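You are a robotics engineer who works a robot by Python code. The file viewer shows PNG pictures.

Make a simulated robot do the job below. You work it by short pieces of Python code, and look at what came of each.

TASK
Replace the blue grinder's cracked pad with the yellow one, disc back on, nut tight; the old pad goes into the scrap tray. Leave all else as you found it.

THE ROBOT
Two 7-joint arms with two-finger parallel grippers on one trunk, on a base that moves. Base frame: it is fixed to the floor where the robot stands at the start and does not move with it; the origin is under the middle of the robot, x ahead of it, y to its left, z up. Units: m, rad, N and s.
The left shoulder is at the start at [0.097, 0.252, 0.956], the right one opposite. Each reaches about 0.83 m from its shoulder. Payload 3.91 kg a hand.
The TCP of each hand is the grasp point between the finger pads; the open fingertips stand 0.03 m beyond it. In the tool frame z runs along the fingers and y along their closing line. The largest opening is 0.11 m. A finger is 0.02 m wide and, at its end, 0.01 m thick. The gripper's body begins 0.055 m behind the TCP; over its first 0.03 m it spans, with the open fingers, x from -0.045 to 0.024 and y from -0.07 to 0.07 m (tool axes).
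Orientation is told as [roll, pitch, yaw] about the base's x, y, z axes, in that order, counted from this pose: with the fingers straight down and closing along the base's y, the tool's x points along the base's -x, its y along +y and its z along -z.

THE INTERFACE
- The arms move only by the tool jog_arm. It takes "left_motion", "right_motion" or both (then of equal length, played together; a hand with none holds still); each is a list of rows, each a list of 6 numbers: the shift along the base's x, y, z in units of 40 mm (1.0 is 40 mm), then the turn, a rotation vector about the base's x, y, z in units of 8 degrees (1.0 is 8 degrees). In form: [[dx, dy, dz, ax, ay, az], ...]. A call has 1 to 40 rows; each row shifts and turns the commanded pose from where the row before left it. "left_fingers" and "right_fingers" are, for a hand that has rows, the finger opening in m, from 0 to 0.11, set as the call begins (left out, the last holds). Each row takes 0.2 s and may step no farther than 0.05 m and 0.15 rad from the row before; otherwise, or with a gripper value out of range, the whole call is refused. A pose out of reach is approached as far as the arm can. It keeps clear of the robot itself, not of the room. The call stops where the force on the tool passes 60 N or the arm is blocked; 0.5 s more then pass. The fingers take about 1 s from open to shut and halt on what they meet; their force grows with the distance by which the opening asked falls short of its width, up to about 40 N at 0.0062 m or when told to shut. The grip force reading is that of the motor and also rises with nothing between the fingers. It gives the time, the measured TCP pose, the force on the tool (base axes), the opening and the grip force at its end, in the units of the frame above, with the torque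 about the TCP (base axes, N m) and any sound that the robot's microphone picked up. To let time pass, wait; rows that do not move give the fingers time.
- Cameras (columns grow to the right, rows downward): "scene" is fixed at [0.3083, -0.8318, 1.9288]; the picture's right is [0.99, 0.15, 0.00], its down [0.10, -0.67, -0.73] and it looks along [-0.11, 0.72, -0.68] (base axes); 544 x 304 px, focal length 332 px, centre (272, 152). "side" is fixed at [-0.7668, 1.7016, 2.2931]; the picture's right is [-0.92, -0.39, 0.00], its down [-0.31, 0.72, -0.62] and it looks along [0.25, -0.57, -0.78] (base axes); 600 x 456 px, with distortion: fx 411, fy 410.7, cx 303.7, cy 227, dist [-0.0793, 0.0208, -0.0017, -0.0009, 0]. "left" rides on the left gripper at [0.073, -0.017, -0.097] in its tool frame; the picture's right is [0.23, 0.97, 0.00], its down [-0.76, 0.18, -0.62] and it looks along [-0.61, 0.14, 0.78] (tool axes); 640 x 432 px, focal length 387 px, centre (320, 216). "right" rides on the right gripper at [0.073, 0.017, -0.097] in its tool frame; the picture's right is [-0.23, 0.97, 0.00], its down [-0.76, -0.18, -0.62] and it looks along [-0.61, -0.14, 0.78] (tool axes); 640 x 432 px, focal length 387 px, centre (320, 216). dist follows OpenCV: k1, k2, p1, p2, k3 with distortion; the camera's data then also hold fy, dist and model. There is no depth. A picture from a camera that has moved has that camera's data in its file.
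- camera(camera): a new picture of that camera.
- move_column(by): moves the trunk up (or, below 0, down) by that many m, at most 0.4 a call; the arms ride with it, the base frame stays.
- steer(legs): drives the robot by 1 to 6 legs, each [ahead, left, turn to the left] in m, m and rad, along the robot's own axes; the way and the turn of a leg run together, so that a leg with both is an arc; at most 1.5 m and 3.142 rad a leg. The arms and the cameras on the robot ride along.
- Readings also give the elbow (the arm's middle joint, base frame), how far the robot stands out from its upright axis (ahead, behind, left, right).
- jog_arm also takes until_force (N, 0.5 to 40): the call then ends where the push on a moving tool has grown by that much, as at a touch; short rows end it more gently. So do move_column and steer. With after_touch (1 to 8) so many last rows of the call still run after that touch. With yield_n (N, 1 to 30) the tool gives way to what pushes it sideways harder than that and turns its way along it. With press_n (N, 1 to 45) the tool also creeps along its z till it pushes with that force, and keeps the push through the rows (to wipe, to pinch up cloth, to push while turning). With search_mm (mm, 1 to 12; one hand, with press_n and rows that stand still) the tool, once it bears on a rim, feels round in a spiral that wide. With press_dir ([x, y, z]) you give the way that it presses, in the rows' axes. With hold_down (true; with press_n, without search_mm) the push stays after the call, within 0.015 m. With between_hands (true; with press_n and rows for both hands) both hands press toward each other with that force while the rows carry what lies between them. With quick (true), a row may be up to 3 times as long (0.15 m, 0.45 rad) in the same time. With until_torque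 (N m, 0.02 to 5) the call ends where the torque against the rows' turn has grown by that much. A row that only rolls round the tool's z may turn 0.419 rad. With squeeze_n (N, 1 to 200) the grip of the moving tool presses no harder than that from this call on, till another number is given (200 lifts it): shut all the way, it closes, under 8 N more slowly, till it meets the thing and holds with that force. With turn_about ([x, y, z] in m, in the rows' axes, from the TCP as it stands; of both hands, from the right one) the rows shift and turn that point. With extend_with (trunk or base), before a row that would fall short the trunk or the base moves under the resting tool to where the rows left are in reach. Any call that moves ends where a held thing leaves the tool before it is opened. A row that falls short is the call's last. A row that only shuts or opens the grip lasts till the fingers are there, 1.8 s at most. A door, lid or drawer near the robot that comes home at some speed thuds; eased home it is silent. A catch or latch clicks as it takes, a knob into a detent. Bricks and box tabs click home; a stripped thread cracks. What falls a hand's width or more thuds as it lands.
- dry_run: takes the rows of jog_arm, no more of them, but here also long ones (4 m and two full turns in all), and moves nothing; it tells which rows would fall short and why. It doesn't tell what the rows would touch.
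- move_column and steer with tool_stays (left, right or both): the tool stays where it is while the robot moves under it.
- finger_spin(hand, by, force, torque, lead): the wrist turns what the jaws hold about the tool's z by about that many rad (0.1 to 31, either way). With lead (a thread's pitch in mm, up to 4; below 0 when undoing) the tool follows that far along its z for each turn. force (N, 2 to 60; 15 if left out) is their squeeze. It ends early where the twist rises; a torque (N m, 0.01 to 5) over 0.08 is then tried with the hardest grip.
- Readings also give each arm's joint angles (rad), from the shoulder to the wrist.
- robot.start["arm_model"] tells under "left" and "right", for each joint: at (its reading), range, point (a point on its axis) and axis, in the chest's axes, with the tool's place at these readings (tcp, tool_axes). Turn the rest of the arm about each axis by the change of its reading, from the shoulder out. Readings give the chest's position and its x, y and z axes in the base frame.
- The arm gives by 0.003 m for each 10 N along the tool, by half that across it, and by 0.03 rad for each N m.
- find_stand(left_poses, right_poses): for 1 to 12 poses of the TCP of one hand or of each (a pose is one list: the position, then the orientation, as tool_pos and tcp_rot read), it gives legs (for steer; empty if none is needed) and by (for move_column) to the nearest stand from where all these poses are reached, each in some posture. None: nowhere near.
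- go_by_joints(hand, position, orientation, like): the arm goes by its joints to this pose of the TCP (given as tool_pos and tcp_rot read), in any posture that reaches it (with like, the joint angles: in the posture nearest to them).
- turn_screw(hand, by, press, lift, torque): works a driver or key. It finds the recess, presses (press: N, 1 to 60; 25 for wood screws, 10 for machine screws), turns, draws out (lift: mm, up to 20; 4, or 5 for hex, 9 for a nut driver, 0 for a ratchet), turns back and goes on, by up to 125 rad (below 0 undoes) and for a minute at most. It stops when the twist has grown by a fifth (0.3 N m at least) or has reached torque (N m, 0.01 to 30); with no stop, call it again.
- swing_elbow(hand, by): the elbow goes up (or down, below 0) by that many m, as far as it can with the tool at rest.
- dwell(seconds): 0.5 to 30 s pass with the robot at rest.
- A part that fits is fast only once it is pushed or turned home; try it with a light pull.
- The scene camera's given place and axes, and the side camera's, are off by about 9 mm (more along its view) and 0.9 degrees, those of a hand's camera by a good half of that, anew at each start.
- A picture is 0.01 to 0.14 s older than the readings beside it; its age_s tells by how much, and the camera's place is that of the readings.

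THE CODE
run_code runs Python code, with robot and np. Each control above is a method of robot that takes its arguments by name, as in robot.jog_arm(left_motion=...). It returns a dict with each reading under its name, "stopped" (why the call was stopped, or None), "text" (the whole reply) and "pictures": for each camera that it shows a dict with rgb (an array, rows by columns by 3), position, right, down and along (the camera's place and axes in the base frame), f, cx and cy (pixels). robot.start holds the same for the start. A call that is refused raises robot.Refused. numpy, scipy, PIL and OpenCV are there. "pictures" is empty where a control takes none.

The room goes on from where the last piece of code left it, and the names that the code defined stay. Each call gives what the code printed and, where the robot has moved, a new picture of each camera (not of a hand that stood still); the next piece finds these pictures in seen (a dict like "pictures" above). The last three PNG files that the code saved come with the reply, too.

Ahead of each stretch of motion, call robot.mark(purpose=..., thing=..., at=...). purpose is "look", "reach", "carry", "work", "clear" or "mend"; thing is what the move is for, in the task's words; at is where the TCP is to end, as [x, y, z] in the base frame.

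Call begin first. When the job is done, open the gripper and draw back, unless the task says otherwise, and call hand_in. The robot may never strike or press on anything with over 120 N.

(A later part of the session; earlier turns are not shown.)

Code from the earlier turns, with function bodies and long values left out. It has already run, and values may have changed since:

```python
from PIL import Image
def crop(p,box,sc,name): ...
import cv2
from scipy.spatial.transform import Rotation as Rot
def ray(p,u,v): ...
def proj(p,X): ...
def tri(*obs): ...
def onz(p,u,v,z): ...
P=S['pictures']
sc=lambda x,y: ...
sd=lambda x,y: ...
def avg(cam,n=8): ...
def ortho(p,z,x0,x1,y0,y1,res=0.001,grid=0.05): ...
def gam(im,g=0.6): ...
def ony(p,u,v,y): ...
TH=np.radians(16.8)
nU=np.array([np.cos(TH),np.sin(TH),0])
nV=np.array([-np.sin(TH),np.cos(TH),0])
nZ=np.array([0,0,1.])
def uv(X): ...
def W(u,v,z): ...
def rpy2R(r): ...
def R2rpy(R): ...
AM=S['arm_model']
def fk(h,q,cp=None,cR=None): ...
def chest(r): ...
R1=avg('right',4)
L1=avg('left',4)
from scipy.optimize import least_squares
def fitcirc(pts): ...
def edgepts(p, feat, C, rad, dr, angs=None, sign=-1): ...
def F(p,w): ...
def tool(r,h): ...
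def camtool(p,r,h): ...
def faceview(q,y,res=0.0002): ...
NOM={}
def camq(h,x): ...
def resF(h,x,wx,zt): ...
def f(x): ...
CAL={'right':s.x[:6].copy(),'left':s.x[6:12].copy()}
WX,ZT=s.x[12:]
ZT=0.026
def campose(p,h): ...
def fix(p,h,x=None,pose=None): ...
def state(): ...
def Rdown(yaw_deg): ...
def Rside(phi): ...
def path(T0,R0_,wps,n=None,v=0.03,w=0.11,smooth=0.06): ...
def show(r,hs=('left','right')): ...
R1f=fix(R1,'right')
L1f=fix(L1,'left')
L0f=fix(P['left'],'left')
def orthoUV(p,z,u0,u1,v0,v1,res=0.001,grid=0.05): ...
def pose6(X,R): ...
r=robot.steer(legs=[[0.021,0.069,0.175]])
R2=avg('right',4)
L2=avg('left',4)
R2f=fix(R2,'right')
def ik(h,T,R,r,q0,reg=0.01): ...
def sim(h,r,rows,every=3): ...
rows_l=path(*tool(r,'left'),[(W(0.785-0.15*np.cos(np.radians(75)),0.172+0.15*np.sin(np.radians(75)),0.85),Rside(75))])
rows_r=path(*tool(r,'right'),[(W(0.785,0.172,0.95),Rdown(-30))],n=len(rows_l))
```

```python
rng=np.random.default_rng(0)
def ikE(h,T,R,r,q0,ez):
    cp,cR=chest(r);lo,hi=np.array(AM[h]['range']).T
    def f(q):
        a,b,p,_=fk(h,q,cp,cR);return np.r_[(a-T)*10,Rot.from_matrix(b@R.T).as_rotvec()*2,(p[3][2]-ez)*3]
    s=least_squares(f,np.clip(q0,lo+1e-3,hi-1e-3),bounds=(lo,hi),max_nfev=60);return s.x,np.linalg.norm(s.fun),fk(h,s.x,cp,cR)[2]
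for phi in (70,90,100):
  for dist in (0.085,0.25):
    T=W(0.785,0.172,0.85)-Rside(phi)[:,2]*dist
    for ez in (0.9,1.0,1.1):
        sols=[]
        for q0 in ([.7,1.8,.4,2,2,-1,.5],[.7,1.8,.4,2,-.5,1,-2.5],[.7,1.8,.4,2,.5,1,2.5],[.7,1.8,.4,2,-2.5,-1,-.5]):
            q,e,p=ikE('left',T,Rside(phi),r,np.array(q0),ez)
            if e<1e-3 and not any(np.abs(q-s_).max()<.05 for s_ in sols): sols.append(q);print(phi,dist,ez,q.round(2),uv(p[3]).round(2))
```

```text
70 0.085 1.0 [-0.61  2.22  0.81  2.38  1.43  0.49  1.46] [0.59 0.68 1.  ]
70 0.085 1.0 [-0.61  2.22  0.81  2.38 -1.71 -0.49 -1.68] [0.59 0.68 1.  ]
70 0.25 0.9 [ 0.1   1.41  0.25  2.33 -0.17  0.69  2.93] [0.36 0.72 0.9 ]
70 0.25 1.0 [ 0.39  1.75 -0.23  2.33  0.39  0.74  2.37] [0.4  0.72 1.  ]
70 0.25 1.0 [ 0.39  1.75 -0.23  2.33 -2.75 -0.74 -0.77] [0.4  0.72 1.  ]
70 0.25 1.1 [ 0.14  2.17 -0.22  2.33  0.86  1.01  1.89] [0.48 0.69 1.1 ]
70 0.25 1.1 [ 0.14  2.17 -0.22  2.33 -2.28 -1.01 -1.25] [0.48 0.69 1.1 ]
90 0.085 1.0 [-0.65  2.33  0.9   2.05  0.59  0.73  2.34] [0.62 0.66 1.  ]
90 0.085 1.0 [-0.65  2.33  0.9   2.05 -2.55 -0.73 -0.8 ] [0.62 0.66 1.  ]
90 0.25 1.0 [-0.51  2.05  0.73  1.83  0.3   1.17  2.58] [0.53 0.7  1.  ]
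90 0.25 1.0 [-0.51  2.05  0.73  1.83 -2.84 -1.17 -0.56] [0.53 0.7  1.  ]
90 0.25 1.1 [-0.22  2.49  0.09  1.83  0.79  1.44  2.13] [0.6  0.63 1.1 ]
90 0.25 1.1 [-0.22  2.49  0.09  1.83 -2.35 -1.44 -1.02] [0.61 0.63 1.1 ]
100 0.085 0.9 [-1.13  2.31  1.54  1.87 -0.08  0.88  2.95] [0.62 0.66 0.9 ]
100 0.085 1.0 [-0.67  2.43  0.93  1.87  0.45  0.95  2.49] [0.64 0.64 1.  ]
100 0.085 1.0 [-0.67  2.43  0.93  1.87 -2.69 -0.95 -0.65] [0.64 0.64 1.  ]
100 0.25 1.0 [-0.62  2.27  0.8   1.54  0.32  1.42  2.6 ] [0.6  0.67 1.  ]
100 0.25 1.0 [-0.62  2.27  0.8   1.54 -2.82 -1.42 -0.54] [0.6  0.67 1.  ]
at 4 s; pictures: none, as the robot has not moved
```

```python
def Rside2(phi):
    a=np.radians(phi);z=np.cos(a)*nU-np.sin(a)*nV;y=nZ;return np.array([np.cross(y,z),y,z]).T
PHI=85
for RS,q7 in ((Rside(PHI),2.3),(Rside2(PHI),-.8)):
    T=W(0.785,0.172,0.85)-RS[:,2]*0.15
    qL,e,p=ikE('left',T,RS,r,np.array([-.4,2.2,.6,2,.6,.8,q7]),1.05);print(qL.round(2),e)
    q0=np.array(r['left_joint angles'])
    for t in np.linspace(0,1,9):
        a,b,p,_=fk('left',q0+(qL-q0)*t,*chest(r));print(round(t,2),'tcp',uv(a).round(3),'cam',uv(a+b@NOM['left'][0]).round(3),'wrist',uv(p[5]).round(3))
```

```text
[-0.37  2.28  0.51  2.1   0.75  0.9   2.16] 9.42438361278271e-10
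0.0 tcp [0.659 0.621 0.988] cam [0.59  0.591 1.085] wrist [0.659 0.621 1.178]
0.12 tcp [0.733 0.621 0.963] cam [0.65  0.573 1.04 ] wrist [0.688 0.611 1.148]
0.25 tcp [0.802 0.614 0.945] cam [0.708 0.558 1.   ] wrist [0.713 0.6   1.113]
0.38 tcp [0.859 0.591 0.931] cam [0.755 0.538 0.967] wrist [0.734 0.588 1.074]
0.5 tcp [0.898 0.548 0.916] cam [0.785 0.508 0.939] wrist [0.75  0.575 1.032]
0.62 tcp [0.912 0.488 0.898] cam [0.791 0.471 0.914] wrist [0.761 0.561 0.988]
0.75 tcp [0.894 0.421 0.878] cam [0.773 0.436 0.893] wrist [0.765 0.545 0.942]
0.88 tcp [0.844 0.36  0.86 ] cam [0.735 0.413 0.877] wrist [0.764 0.529 0.896]
1.0 tcp [0.772 0.321 0.85 ] cam [0.69  0.411 0.867] wrist [0.755 0.511 0.85 ]
[-0.37  2.28  0.51  2.1   0.75  0.9  -0.98] 1.2771982205243316e-09
0.0 tcp [0.659 0.621 0.988] cam [0.59  0.591 1.085] wrist [0.659 0.621 1.178]
0.12 tcp [0.733 0.621 0.963] cam [0.639 0.6   1.038] wrist [0.688 0.611 1.148]
0.25 tcp [0.802 0.614 0.945] cam [0.69  0.613 0.995] wrist [0.713 0.6   1.113]
0.38 tcp [0.859 0.591 0.931] cam [0.743 0.62  0.958] wrist [0.734 0.588 1.074]
0.5 tcp [0.898 0.548 0.916] cam [0.795 0.613 0.927] wrist [0.75  0.575 1.032]
0.62 tcp [0.911 0.488 0.898] cam [0.838 0.586 0.9  ] wrist [0.761 0.561 0.988]
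0.75 tcp [0.894 0.421 0.878] cam [0.864 0.54  0.874] wrist [0.765 0.545 0.942]
0.88 tcp [0.844 0.36  0.86 ] cam [0.864 0.481 0.851] wrist [0.764 0.529 0.896]
1.0 tcp [0.772 0.321 0.85 ] cam [0.837 0.424 0.833] wrist [0.755 0.511 0.85 ]
at 4 s; pictures: none, as the robot has not moved
```

```python
qm=q0+(qL-q0)*0.35;qm[3]+=0.22
Tm,Rm,_,_=fk('left',qm,*chest(r));print(uv(Tm))
print([uv(fk('left',qm+(qL-qm)*t,*chest(r))[0]).round(3) for t in np.linspace(0,1,6)])
YAW=-30
Tr=W(0.785,0.172,0.95)
rows_r=path(*tool(r,'right'),[(Tr,Rdown(YAW))],n=9);rows_l=path(*tool(r,'left'),[(Tm,Rm)],n=9)
d=robot.dry_run(left_motion=rows_l,right_motion=rows_r)['text'];print(d)
if d.startswith('every'):
    robot.mark(purpose="reach",thing="the nut and the disc",at=Tr.round(3).tolist())
    r=robot.jog_arm(left_motion=rows_l,right_motion=rows_r,left_fingers=0.03,right_fingers=0.065);show(r);r3=r
    R3=avg('right',4)
```

```text
[0.8053 0.5243 0.8956]
[array([0.805, 0.524, 0.896]), array([0.852, 0.491, 0.888]), array([0.874, 0.446, 0.881]), array([0.867, 0.395, 0.871]), array([0.831, 0.349, 0.859]), array([0.772, 0.321, 0.85 ])]
every row is in reach
t 6.3 stopped: None
left uvz [0.8047 0.525  0.8957] rpy [0.383, -0.457, -0.565] F [ 0.1 -0.  -1. ] M [ 0.03 -0.06 -0.03] w 0.0297 gf 0.1 
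   q [0.279, 1.963, 0.565, 2.25, 1.593, -0.969, 0.019] elbow [0.4409 0.7033 1.0787]
right uvz [0.7854 0.1729 0.9509] rpy [0.003, 0.003, -0.231] F [ 0.5 -0.9 -0.5] M [0.02 0.02 0.  ] w 0.0654 gf 0.1 
   q [2.672, 0.342, -1.473, 1.862, -1.105, 1.676, -0.873] elbow [ 0.8124 -0.1352  1.0931]
chest [0.4494 0.1422 0.9683]
  > left joints allow a turn about the tool's z of: [2.967, -2.967]
  > right joints allow a turn about the tool's z of: [4.014, -2.269]
at 6 s; pictures: scene, right, left, side
```

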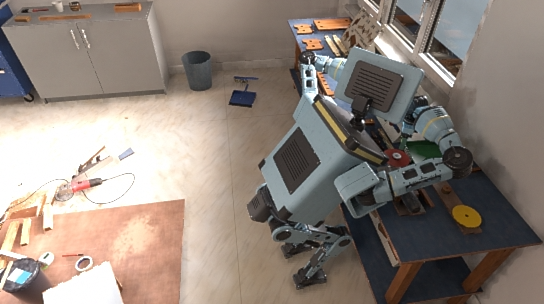

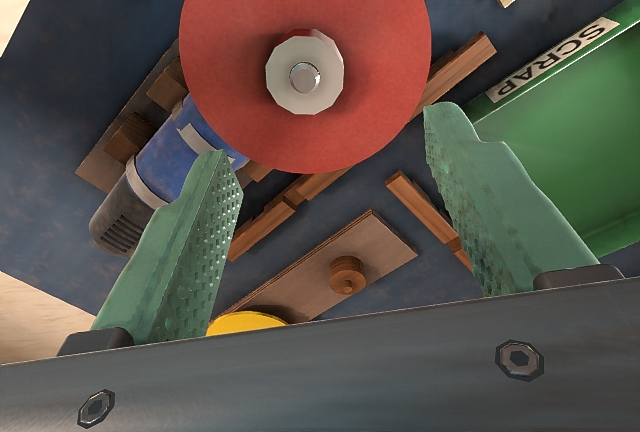

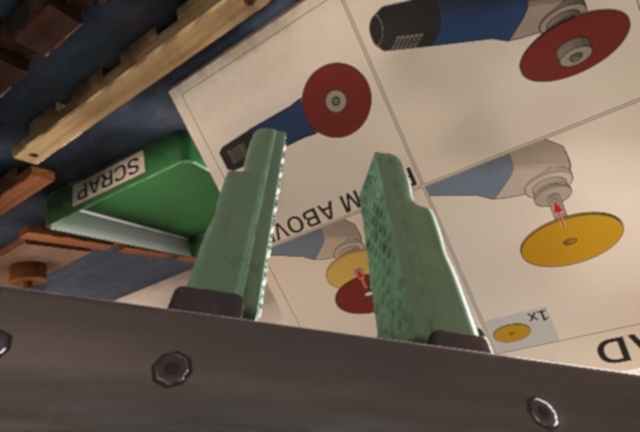

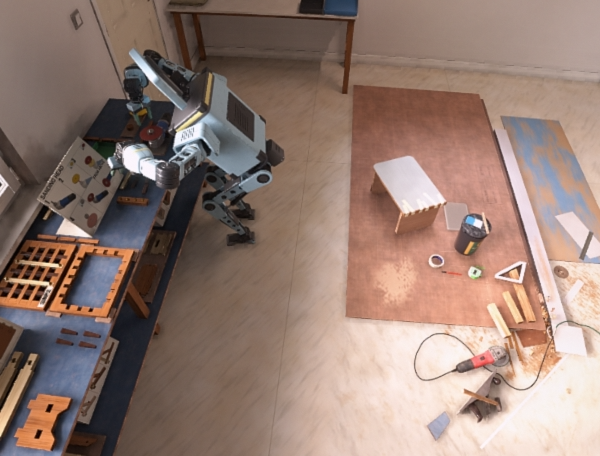

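```python
R3f=fix(R3,'right');L3=avg('left',4);L3f=fix(L3,'left')
crop(R3,(245,15,365,125),8,'a.png')
Image.fromarray(L3['rgb']).crop((480,130,640,290)).rotate(180).resize((960,960),Image.BICUBIC).save('b.png')
for z in (0.83,0.84,0.85):
    C=onz(R3f,305,62,z);e,_=edgepts(R3f,F(R3,[1,-1,0]),C,0.0625,0.012);x,m=fitcirc(e);print(z,uv([x[0],x[1],z]),x[2].round(4),m)
X,e=tri((R1f,358.6,140.6),(R2f,191.3,137),(R3f,347.5,289.5));print(uv(X),e)
```

```text
0.83 [0.7802 0.1639 0.83  ] 0.066 8.280316173411156e-05
0.84 [0.7781 0.1663 0.84  ] 0.0629 7.48537996649104e-05
0.85 [0.7761 0.1687 0.85  ] 0.0598 7.45470499378155e-05
[0.9896 0.0215 0.7662] [0.0003, 0.0009, 0.0007]
at 6 s; pictures: a.png, b.png
```

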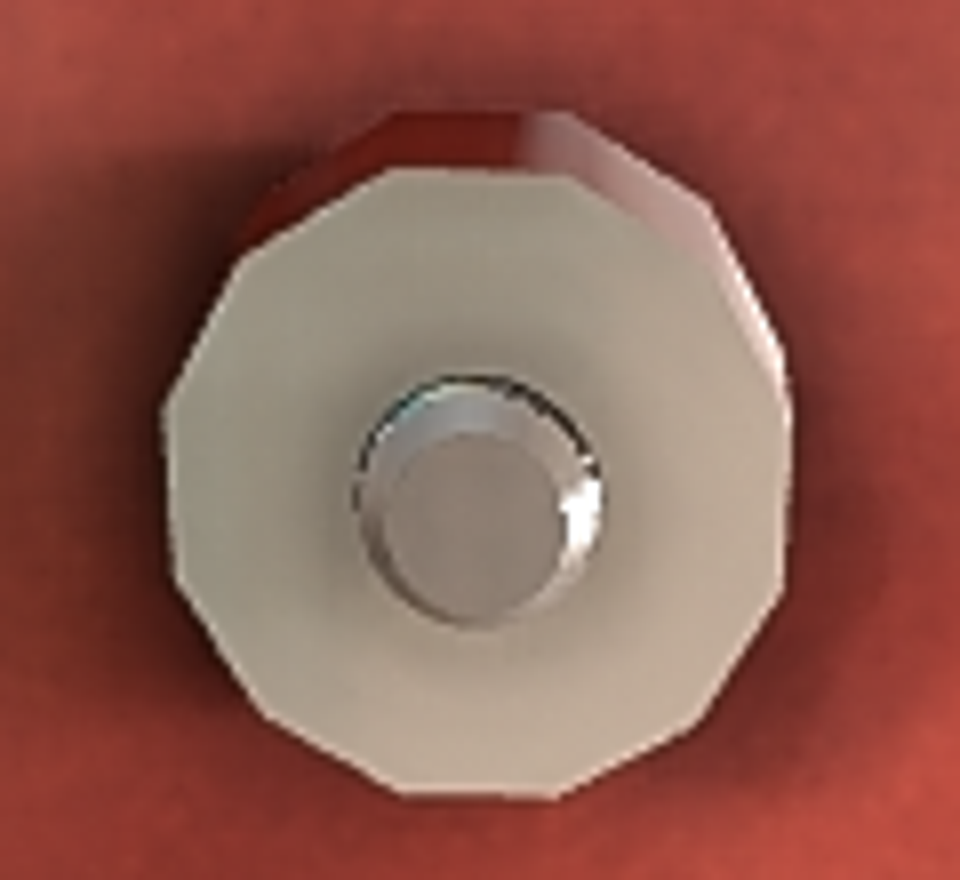

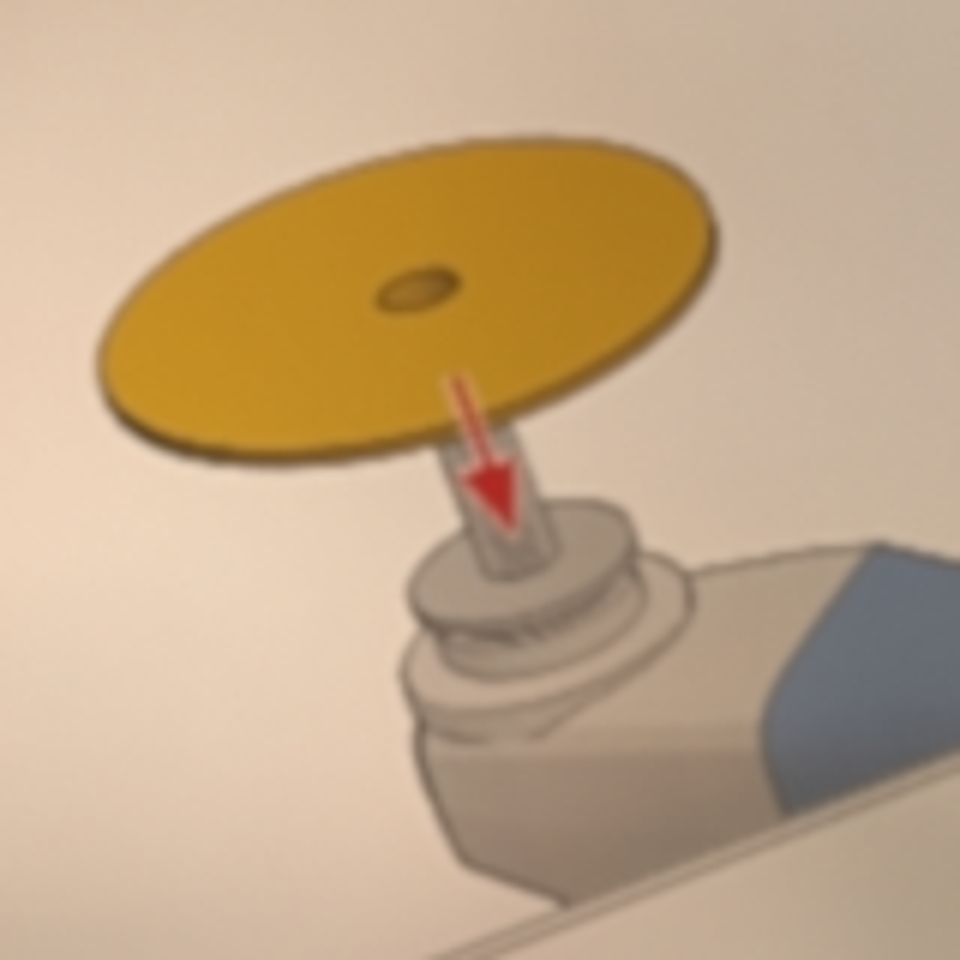

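```python
C0=W(0.7778,0.1666,0.841)
RS=Rside2(PHI);T=C0-RS[:,2]*0.14
qL,e,p=ikE('left',T,RS,r,qL,1.05);print(qL.round(2),e)
robot.mark(purpose="reach",thing="the disc",at=T.round(3).tolist())
r=robot.go_by_joints(hand='left',position=T.tolist(),orientation=R2rpy(RS).tolist(),like=qL.tolist());show(r);r4=r
L4=avg('left',6);L4f=fix(L4,'left');R4=avg('right',4);R4f=fix(R4,'right')
print(R3['position'],R4['position'],np.abs(R4['rgb'].astype(int)-R3['rgb']).mean())
```

```text
[-0.39  2.32  0.5   2.13  0.82  0.88 -1.07] 2.494818264293441e-11
t 9.6 stopped: None
left uvz [0.7648 0.3075 0.8417] rpy [1.57, -0.004, -2.761] F [ 0.4 -0.2 -0.6] M [-0.02  0.02 -0.03] w 0.0297 gf 0.0 
   q [-0.421, 2.295, 0.539, 2.129, 0.791, 0.86, -1.044] elbow [0.5892 0.666  1.0444]
right uvz [0.7854 0.173  0.9509] rpy [0.003, 0.001, -0.229] F [0.2 0.1 0.3] M [ 0.01  0.01 -0.02] w 0.0654 gf 0.0 
   q [2.669, 0.342, -1.475, 1.862, -1.107, 1.674, -0.876] elbow [ 0.8124 -0.1352  1.0931]
chest [0.4489 0.1434 0.9696]
[0.6346 0.4249 1.0477] [0.6346 0.4248 1.0479] 2.9322952835648146
at 10 s; pictures: scene, left, side
```

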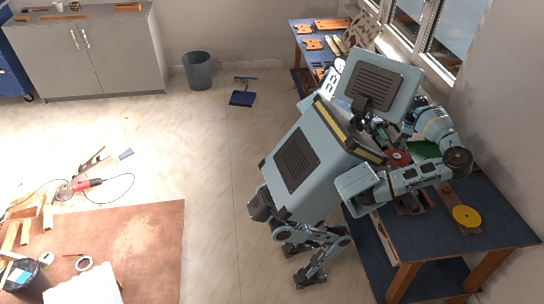

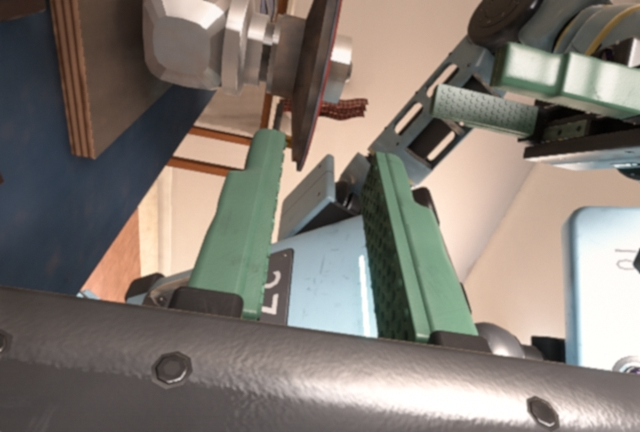

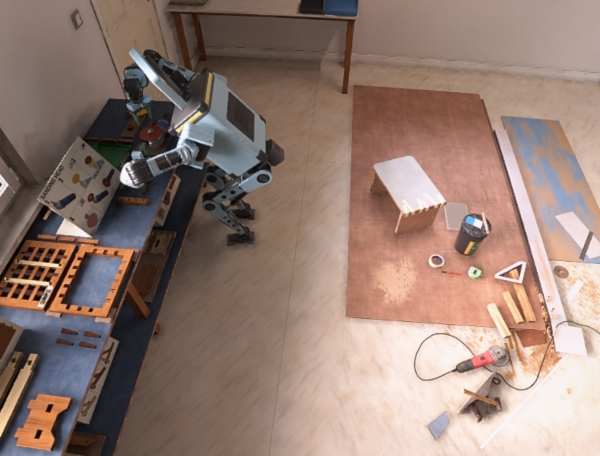

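```python
def elev(p,C,half=0.08,z0=-0.06,z1=0.04,res=0.000125,grid=0.01):
    d=np.array(C)-p['position'];d[2]=0;d/=np.linalg.norm(d);s_=np.cross(d,nZ)
    a=np.arange(-half,half,res);zs=np.arange(z1,z0,-res);Z,A=np.meshgrid(zs,a,indexing='ij')
    X=np.array(C)+A.reshape(-1,1)*s_+Z.reshape(-1,1)*nZ
    u=proj(p,X).reshape(*Z.shape,2).astype(np.float32)
    im=gam(cv2.remap(p['rgb'],u[...,0]-.5,u[...,1]-.5,cv2.INTER_CUBIC),0.7).copy()
    if grid:
      for x in np.arange(np.ceil(-half/grid)*grid,half,grid):
        for z in np.arange(np.ceil(z0/grid)*grid,z1,grid):
            cv2.drawMarker(im,(int(round((x+half)/res)),int(round((z1-z)/res))),(0,255,255) if abs(x)>1e-6 and abs(z)>1e-6 else (0,255,0),0,7)
    return im
Image.fromarray(elev(L4f,C0)).save('a.png')
Image.fromarray(L4['rgb']).crop((220,0,400,190)).rotate(90,expand=True).resize((1140,1080),Image.BICUBIC).save('b.png')
Tr_,Rr_=campose(R4,'right')
im=cv2.resize(L4['rgb'],None,fx=4,fy=4,interpolation=cv2.INTER_CUBIC)
for sx in (-1,1):
    for sy in (-1,1):
        q=proj(L4f,Tr_+Rr_@[sx*WX,sy*.0327,ZT])[0];cv2.drawMarker(im,tuple((q*4).astype(int).tolist()),(255,0,0),0,12);print(sx,sy,q)
Image.fromarray(im[0:800,1600:2560]).save('c.png')
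```

```text
-1 -1 [445.96711678  79.84970853]
-1 1 [503.44863892  44.89003281]
1 -1 [440.30819092 108.42006511]
1 1 [495.62791811  83.02160185]
at 10 s; pictures: a.png, b.png, c.png
```

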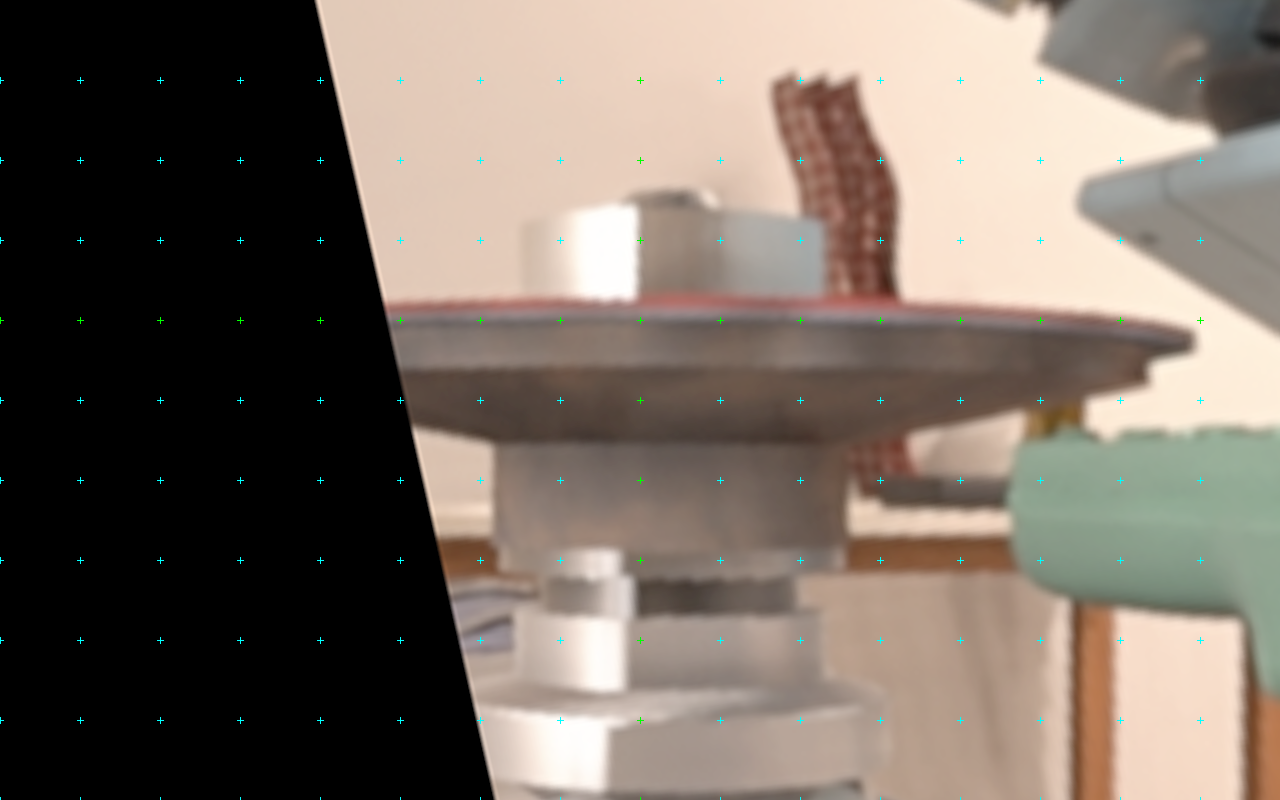

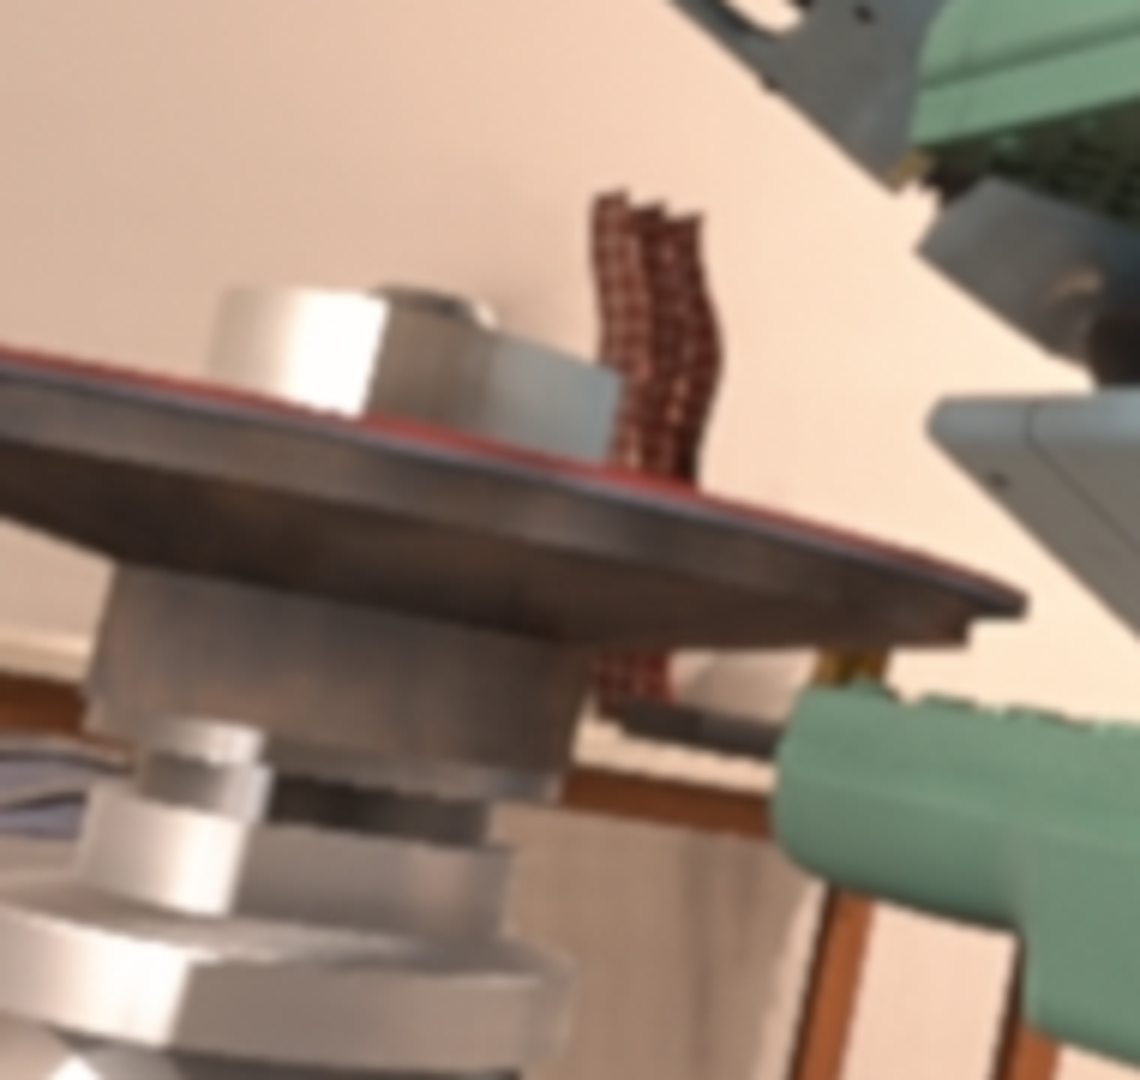

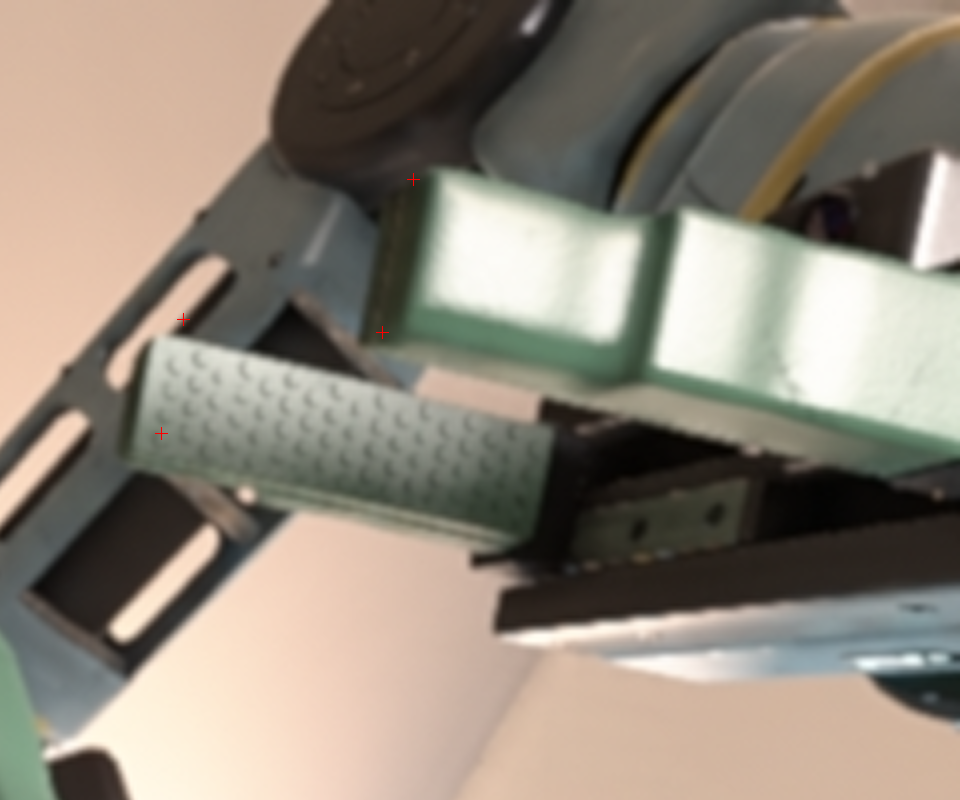

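```python
views={'R1':(R1,'right'),'R2':(R2,'right'),'R3':(R3,'right'),'L0':(P['left'],'left'),'L1':(L1,'left'),'L2':(L2,'left'),'L3':(L3,'left'),'L4':(L4,'left')}
def tiles(items,name,half=14,sc=9):
    T=[]
    for k,(u,v) in items:
        im=views[k][0]['rgb'];M=np.float32([[1/sc,0,u-half-.5+.5/sc],[0,1/sc,v-half-.5+.5/sc]])
        t=gam(cv2.warpAffine(im,M,(2*half*sc,2*half*sc),flags=cv2.INTER_CUBIC|cv2.WARP_INVERSE_MAP),.8).copy()
        cv2.drawMarker(t,(half*sc,half*sc),(0,255,0),0,9);cv2.putText(t,'%s %.1f %.1f'%(k,u,v),(2,12),0,.45,(0,255,255));T.append(t)
    while len(T)%5: T.append(T[0]*0)
    Image.fromarray(np.vstack([np.hstack(T[i:i+5]) for i in range(0,len(T),5)])).save(name)
PTS={'pin':{'R1':(358.6,140.6),'R2':(191.3,138),'R3':(347.5,289.5)},
'bc1':{'R1':(414.6,80),'R2':(252.8,87.8),'R3':(371,214.5)},
'bc2':{'R1':(420,145.6),'R2':(262.8,153),'R3':(416.5,257)},
'yh':{'R1':(223.5,166.8),'R2':(52.5,142.5)},
'sh1':{'L1':(297,154),'L0':(478.5,304),'L3':(249,2)},
'sh2':{'L1':(69.5,112),'L0':(322,313),'L3':(33,156)},
'cc':{'L1':(197,157),'L2':(33,147),'L3':(169,93)}}
tiles([it for v in PTS.values() for it in v.items()],'a.png')
```

```text
at 10 s; pictures: a.png
```

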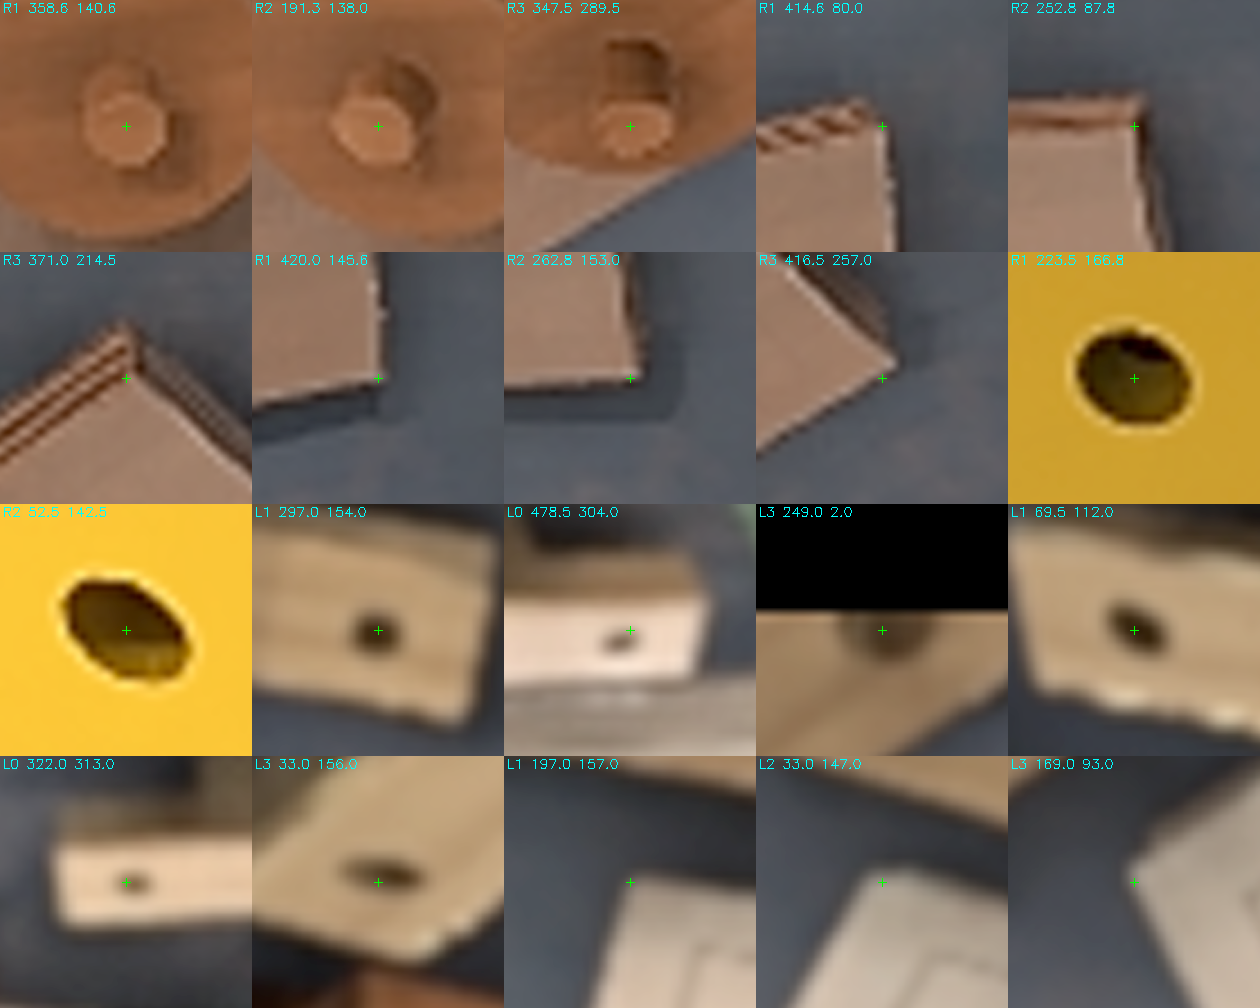

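```python
PTS={'pin':{'R1':(358.4,141.0),'R2':(190.8,138.4),'R3':(347.9,289.7)},
'bc1':{'R1':(414.8,79.5),'R2':(252.9,88.1),'R3':(371.8,213.7)},
'bc2':{'R1':(420.3,145.9),'R2':(263.9,153.2),'R3':(418.3,255.4)},
'yh':{'R1':(223.5,166.7),'R2':(52.4,142.5)},
'sh1':{'L1':(296.8,154.5),'L0':(477.2,305.2),'L3':(249.3,1.3)},
'sh2':{'L1':(69.8,111.9),'L0':(322.8,313.1),'L3':(33.5,155.2)},
'cc':{'L1':(196.7,156.3),'L2':(31.5,145.5),'L3':(168,92.5)}}
def elevpx(p,C,x,y,half=0.08,z1=0.04,res=0.000125):
    d=np.array(C)-p['position'];d[2]=0;d/=np.linalg.norm(d);s_=np.cross(d,nZ)
    return proj(p,np.array(C)+(x*res-half)*s_+(z1-y*res)*nZ)[0]
NV=np.array([(392,168),(570,177),(716,278),(790,430),(783,592),(697,725),(558,799),(400,795),(264,716),(174,577),(163,412),(243,260)])/8+[245,15]
# circles on the spindle axis: name -> list of (view, pixels)
_,px=edgepts(R3f,F(R3,[1,-1,0]),C0,0.0625,0.004)
CIR={'disc':[('R3',px),('L4',[elevpx(L4f,C0,*q) for q in [(420,302),(560,298),(680,296),(800,297),(900,300),(1040,308),(1120,315)]])],
     'nut':[('R3',NV)]}
SIL=[('L4','disc',elevpx(L4f,C0,1195,338)),('L4','nut',elevpx(L4f,C0,520,250)),('L4','nut',elevpx(L4f,C0,827,250))]
AX={'tip':[('R3',np.array([474,526])/8+[245,15])]}
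XF=[('L4','R3',(-1,-1),.0327,(438.3,84.3)),('L4','R3',(1,-1),.0327,(432.8,114)),('L4','R3',(1,1),.0327,(490,84.5)),('L4','R3',(-1,1),.0327,(497,48))]
def bundle(verbose=True):
    vk=list(views);pk=list(PTS);base={k:campose(*views[k]) for k in vk}
    X0=[tri(*[(fix(*views[k]),*q) for k,q in PTS[n].items()])[0] for n in pk]
    x0=np.r_[CAL['right'],CAL['left'],WX,ZT,C0[0],C0[1],0.841,0.0625,0.854,0.019,0.858,np.zeros(6*len(vk)),np.ravel(X0)]
    def unpack(x):
        cal={'right':x[:6],'left':x[6:12]};d=x[21:21+6*len(vk)].reshape(-1,6)
        pose={k:(base[k][0]+d[i,:3],Rot.from_rotvec(d[i,3:]).as_matrix()@base[k][1]) for i,k in enumerate(vk)}
        return cal,d,pose,{k:fix(*views[k],cal[views[k][1]],pose[k]) for k in vk},x[21+6*len(vk):].reshape(-1,3)
    def f(x,parts=False):
        cal,d,pose,cam,X=unpack(x);o={}
        o['fing']=np.r_[resF('right',x[:6],x[12],x[13]),resF('left',x[6:12],x[12],x[13])]/1.2
        o['prior']=np.r_[x[0:3]/.006,x[3:6]/.007,x[6:9]/.006,x[9:12]/.007,(x[13]-.03)/.002,(x[17]-.0625)/.0003]
        o['pose']=(d/np.r_[[.0006]*3,[.0015]*3]).ravel()
        o['pts']=np.concatenate([(proj(cam[k],X[i])[0]-q)/.5 for i,n in enumerate(pk) for k,q in PTS[n].items()])
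        cz={'disc':x[16:18],'nut':x[18:20]};L=[]
        for n in CIR:
            for k,px in CIR[n]:
                c=cam[k];px=np.array(px);t=np.linspace(0,2*np.pi,361)
                Q=proj(c,np.c_[x[14]+cz[n][1]*np.cos(t),x[15]+cz[n][1]*np.sin(t),0*t+cz[n][0]])
                mid=(Q[1:]+Q[:-1])/2;j=np.linalg.norm(px[:,None]-mid[None],axis=2).argmin(1);dd=Q[j+1]-Q[j];dd/=np.linalg.norm(dd,axis=1)[:,None];w=px-Q[j]
                L+=list((dd[:,0]*w[:,1]-dd[:,1]*w[:,0])/.7)
        o['cir']=np.array(L);L=[]
        for k,n,q in SIL:
            a,b=ray(cam[k],*q);b=b[:2]/np.linalg.norm(b[:2]);w=x[14:16]-a[:2];L.append((abs(b[0]*w[1]-b[1]*w[0])-cz[n][1])/.0004)
        o['sil']=np.array(L)
        o['ax']=np.concatenate([(proj(cam[k],[x[14],x[15],x[20]])[0]-q)/.5 for k,q in AX['tip']])
        o['xf']=np.concatenate([(proj(cam[k],pose[k2][0]+pose[k2][1]@[s[0]*x[12],s[1]*hw,x[13]])[0]-q)/.8 for k,k2,s,hw,q in XF])
        return o if parts else np.concatenate(list(o.values()))
    s=least_squares(f,x0,loss='soft_l1',x_scale=0.001,max_nfev=25);x=s.x
    sd_=np.sqrt(np.diag(np.linalg.inv(s.jac.T@s.jac)))
    cal,d,pose,cam,X=unpack(x)
    if verbose:
        print(x[:21].round(4));print(sd_[:21].round(4));print({k:np.sqrt((v**2).mean()).round(2) for k,v in f(x,True).items()})
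        print({n:uv(X[i]) for i,n in enumerate(pk)},'axis',uv([x[14],x[15],x[16]]));print(dict(zip(vk,(d*1000).round(1))))
    return x,pose,cam,dict(zip(pk,X))
bx,bpose,bcam,bX=bundle()
```

```text
[-1.020e-02 -4.300e-03  1.080e-02  2.300e-03  5.900e-03 -4.100e-03
 -4.500e-03 -1.000e-04  8.500e-03  3.800e-03  1.200e-03  6.200e-03
  9.700e-03  3.010e-02  6.951e-01  3.849e-01  8.385e-01  6.210e-02
  8.535e-01  1.880e-02  8.573e-01]
[0.0003 0.0005 0.0011 0.0025 0.0028 0.0034 0.0003 0.0004 0.0011 0.0019
 0.0029 0.0024 0.0001 0.001  0.0007 0.0006 0.0006 0.0002 0.0009 0.0001
 0.0011]
{'fing': np.float64(0.3), 'prior': np.float64(0.97), 'pose': np.float64(0.37), 'pts': np.float64(0.34), 'cir': np.float64(0.24), 'sil': np.float64(0.7), 'ax': np.float64(0.29), 'xf': np.float64(1.65)}
{'pin': array([0.9899, 0.02  , 0.7595]), 'bc1': array([0.9485, 0.0899, 0.7271]), 'bc2': array([1.0299, 0.0909, 0.7262]), 'yh': array([ 0.9907, -0.1379,  0.7548]), 'sh1': array([0.8514, 0.4944, 0.7391]), 'sh2': array([0.855 , 0.2827, 0.7384]), 'cc': array([0.8854, 0.3948, 0.7244])} axis [0.7767 0.1676 0.8385]
{'R1': array([ 0.1, -0.2, -0. , -0.3, -0.1, -0.3]), 'R2': array([-0.4, -0.1, -0.1, -0.2,  0.8,  0.1]), 'R3': array([-0.2,  0.2, -0. ,  0.2,  0. , -0.3]), 'L0': array([ 0.2, -0. ,  0.3,  0.3, -1.1, -0.3]), 'L1': array([-0.1, -0.3, -0.2, -0.3,  0.4, -0.3]), 'L2': array([ 0.2,  0.3,  0.1,  0.3, -0.7,  0.7]), 'L3': array([-0.3,  0. , -0.3,  0.1,  0.5, -0.2]), 'L4': array([ 0.7,  0. ,  0.2, -0.4, -0.1,  1.2])}
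at 10 s; pictures: none, as the robot has not moved
```

```python
def adopt(bx):
    global WX,ZT,C0
    CAL['right']=bx[:6].copy();CAL['left']=bx[6:12].copy();WX,ZT=bx[12:14];C0=bx[14:17].copy()
adopt(bx)
V=np.array([onz(bcam['R3'],*q,bx[18]) for q in NV])-C0
ang=np.degrees(np.angle(np.exp(12j*(np.arctan2(V[:,1],V[:,0])-TH)).mean())/12);print('vertex angle',ang)
YN=min([ang+15+30*k for k in range(-4,3)],key=lambda a:abs(a+40));print(YN)
CMD={'right':(W(0.785,0.172,0.95),Rdown(-30))}
def meas(h): return campose(robot.camera(camera=h)['pictures'][h],h)
print(uv(meas('right')[0]),R2rpy(meas('right')[1]),uv(fk('right',r['right_joint angles'],*chest(r))[0]))
TN=np.array([C0[0],C0[1],0.8712])
rows=path(*meas('right'),[(TN+[0,0,.03],Rdown(YN)),(TN,None)],n=7)
robot.mark(purpose="reach",thing="the nut",at=TN.round(4).tolist())
r=robot.jog_arm(right_motion=rows,right_fingers=0.046);show(r,['right']);r5=r
R5=avg('right',4);L5=avg('left',6);print(campose(R5,'right')[0],TN)
Image.fromarray(elev(fix(L5,'left'),C0)).save('a.png')
def toolview(p,h,z,half=0.035,res=0.0001,cx=0,grid=0.01):
    q=camq(h,CAL[h]);a=np.arange(-half,half,res);X,Y=np.meshgrid(cx-a,a,indexing='ij')
    u=proj(q,np.stack([X.ravel(),Y.ravel(),np.full(X.size,z)],1)).reshape(*X.shape,2).astype(np.float32)
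    im=gam(cv2.remap(p['rgb'],u[...,0]-.5,u[...,1]-.5,cv2.INTER_CUBIC),.8).copy()
    for x in np.arange(-.2,.2,grid):
        for y in np.arange(-.2,.2,grid):
            cv2.drawMarker(im,(int(round((y+half)/res)),int(round((cx-x+half)/res))),(0,255,255) if abs(x)>1e-6 and abs(y)>1e-6 else (0,255,0),0,7)
    return im
Image.fromarray(toolview(R5,'right',campose(R5,'right')[0][2]-0.8535)).save('b.png')
```

```text
vertex angle 0.6926158021069063
-44.30738419789309
[0.7855 0.1723 0.9511] [ 0.00218573  0.0027257  -0.22740751] [0.7857 0.173  0.9511]
t 11.3 stopped: None
right uvz [0.7747 0.1673 0.8704] rpy [0.001, -0.002, -0.48] F [-0.4  0.7 -0.7] M [0.03 0.03 0.04] w 0.0465 gf 0.0 
   q [2.578, 0.363, -1.588, 2.019, -1.237, 1.529, -0.543] elbow [ 0.8235 -0.1366  1.063 ]
chest [0.449  0.1433 0.9695]
  > right joints allow a turn about the tool's z of: [3.665, -2.443]
[0.69377032 0.38392336 0.86954463] [0.69509199 0.3849027  0.8712    ]
at 11 s; pictures: scene, right, side, a.png, b.png
```

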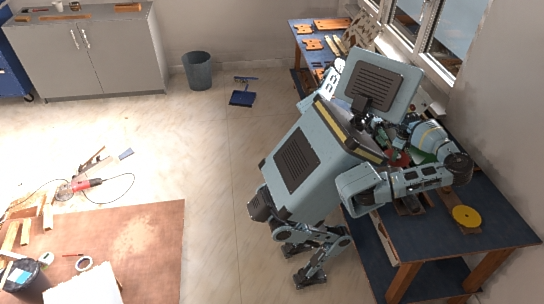

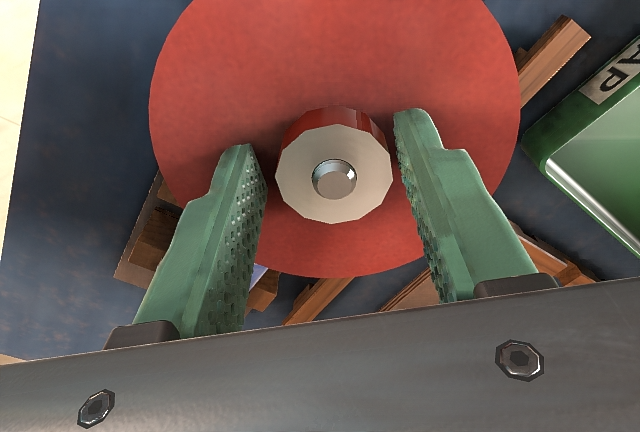

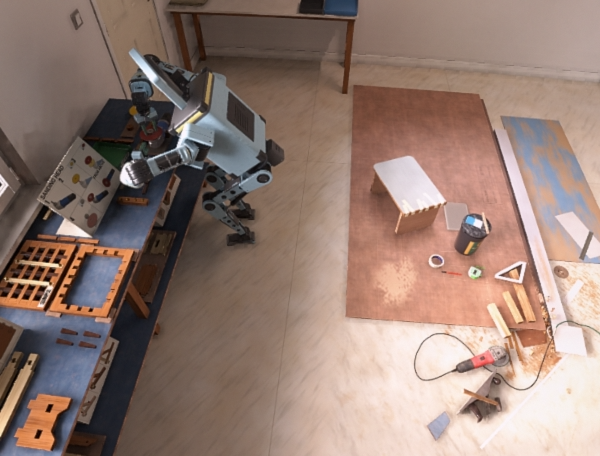

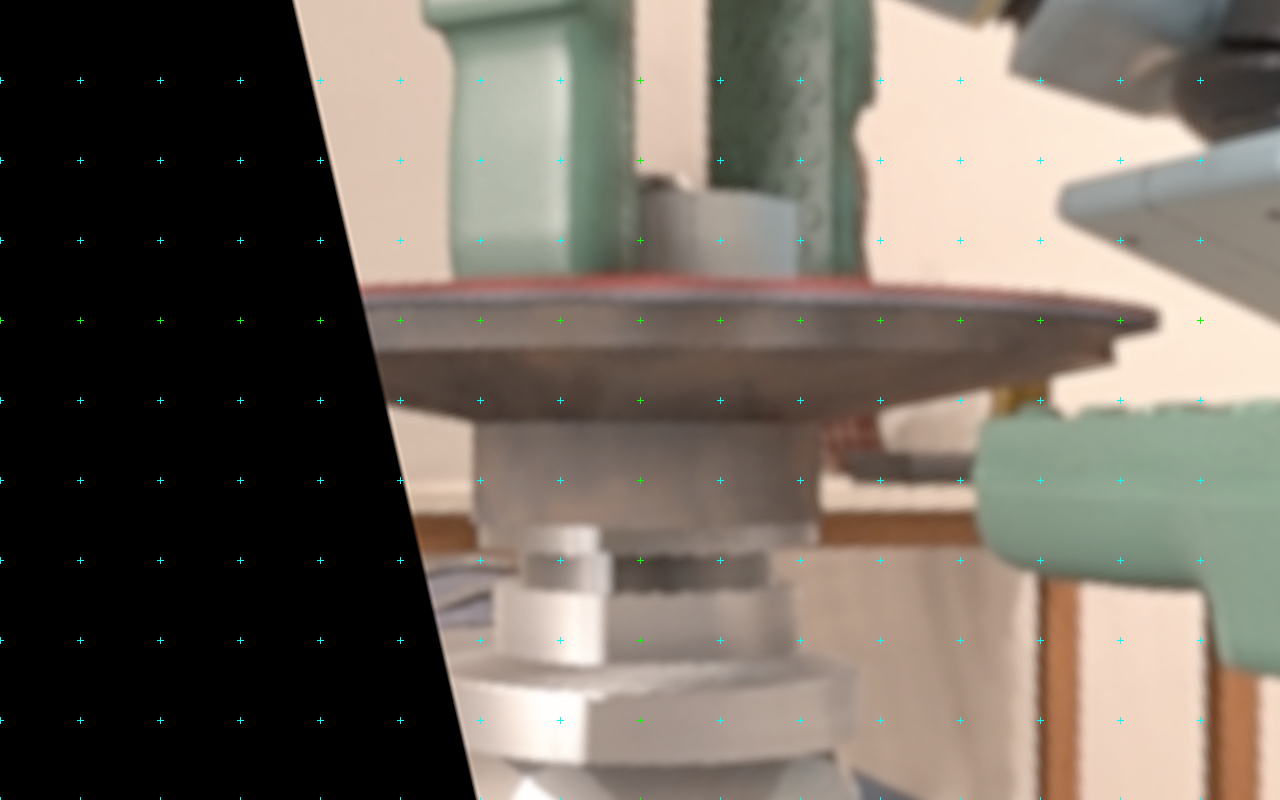

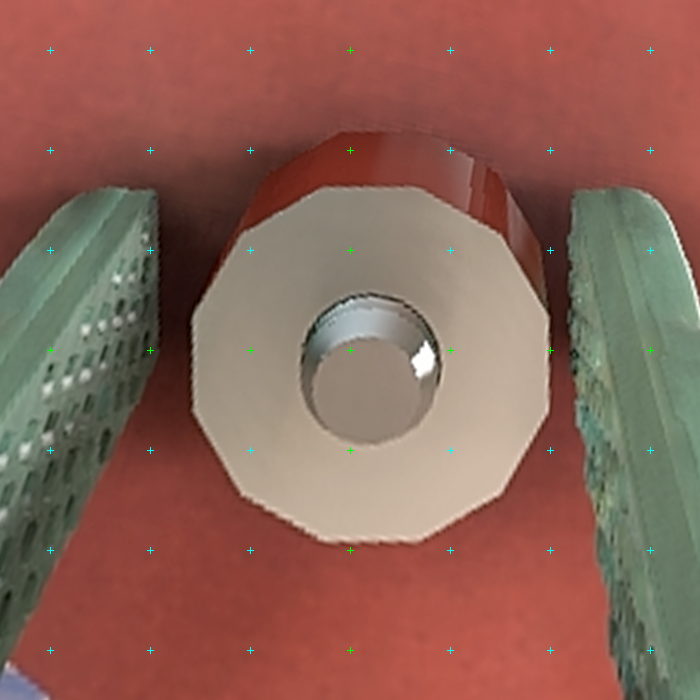

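```python
def tvpx(h,z,pts,half=0.035,res=0.0001,cx=0):
    pts=np.array(pts,float).reshape(-1,2);return proj(camq(h,CAL[h]),np.c_[cx+half-pts[:,1]*res,pts[:,0]*res-half,np.full(len(pts),z)])
zz=campose(R5,'right')[0][2]-0.8535
views['R5']=(R5,'right')
NV5=tvpx('right',zz,[(322,186),(417,186),(502,234),(549,316),(550,411),(502,494),(418,542),(324,541),(240,494),(192,411),(192,315),(240,233)])
CIR['nut'].append(('R5',NV5));AX['tip'].append(('R5',tvpx('right',zz,(366,391))[0]))
R5f=fix(R5,'right');e,px=edgepts(R5f,F(R5,[1,-1,0]),C0,0.0622,0.003)
keep=(px[:,1]<185)&((px[:,0]<200)|(px[:,0]>460))|((px[:,0]>280)&(px[:,0]<415)&(px[:,1]>240));CIR['disc'].append(('R5',px[keep]))
bx,bpose,bcam,bX=bundle();adopt(bx)
off=bpose['R5'][1].T@(np.r_[C0[:2],bx[18]-.007]-bpose['R5'][0]);print('nut in tool',off)
```

```text
[-0.01   -0.0043  0.0107  0.0026  0.0041 -0.0044 -0.0045 -0.      0.0083
  0.004   0.0015  0.0067  0.0097  0.0299  0.696   0.3846  0.8383  0.0621
  0.8525  0.0189  0.8567]
[0.0002 0.0004 0.0011 0.0018 0.0023 0.003  0.0003 0.0004 0.0011 0.0019
 0.0029 0.0024 0.0001 0.001  0.0007 0.0005 0.0006 0.0002 0.0007 0.0001
 0.0007]
{'fing': np.float64(0.29), 'prior': np.float64(0.96), 'pose': np.float64(0.66), 'pts': np.float64(0.36), 'cir': np.float64(0.27), 'sil': np.float64(0.86), 'ax': np.float64(0.27), 'xf': np.float64(1.71)}
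{'pin': array([0.9902, 0.02  , 0.7606]), 'bc1': array([0.9488, 0.0898, 0.7282]), 'bc2': array([1.0301, 0.0907, 0.7273]), 'yh': array([ 0.991 , -0.1377,  0.7559]), 'sh1': array([0.8514, 0.4943, 0.7389]), 'sh2': array([0.8549, 0.2825, 0.7383]), 'cc': array([0.8854, 0.3946, 0.7244])} axis [0.7774 0.167  0.8383]
{'R1': array([ 0.1, -0.2, -0.1, -0.3, -0.1, -0.3]), 'R2': array([-0.4, -0.2, -0.1, -0.5,  0.8, -0. ]), 'R3': array([ 0.3,  0.1, -0.4, -0.1, -0.4, -0.2]), 'L0': array([ 0.2, -0. ,  0.3,  0.3, -1. , -0.3]), 'L1': array([-0.1, -0.3, -0.2, -0.3,  0.4, -0.4]), 'L2': array([ 0.2,  0.3,  0.1,  0.4, -0.6,  0.8]), 'L3': array([-0.3,  0. , -0.2,  0. ,  0.4, -0.2]), 'L4': array([ 1.4, -0.1, -0.1, -0.2, -0.2,  1.3]), 'R5': array([-1.4,  0.5,  1.4,  0.2, -0.1,  0. ])}
nut in tool [-0.0031085   0.00176078  0.02544736]
at 11 s; pictures: none, as the robot has not moved
```

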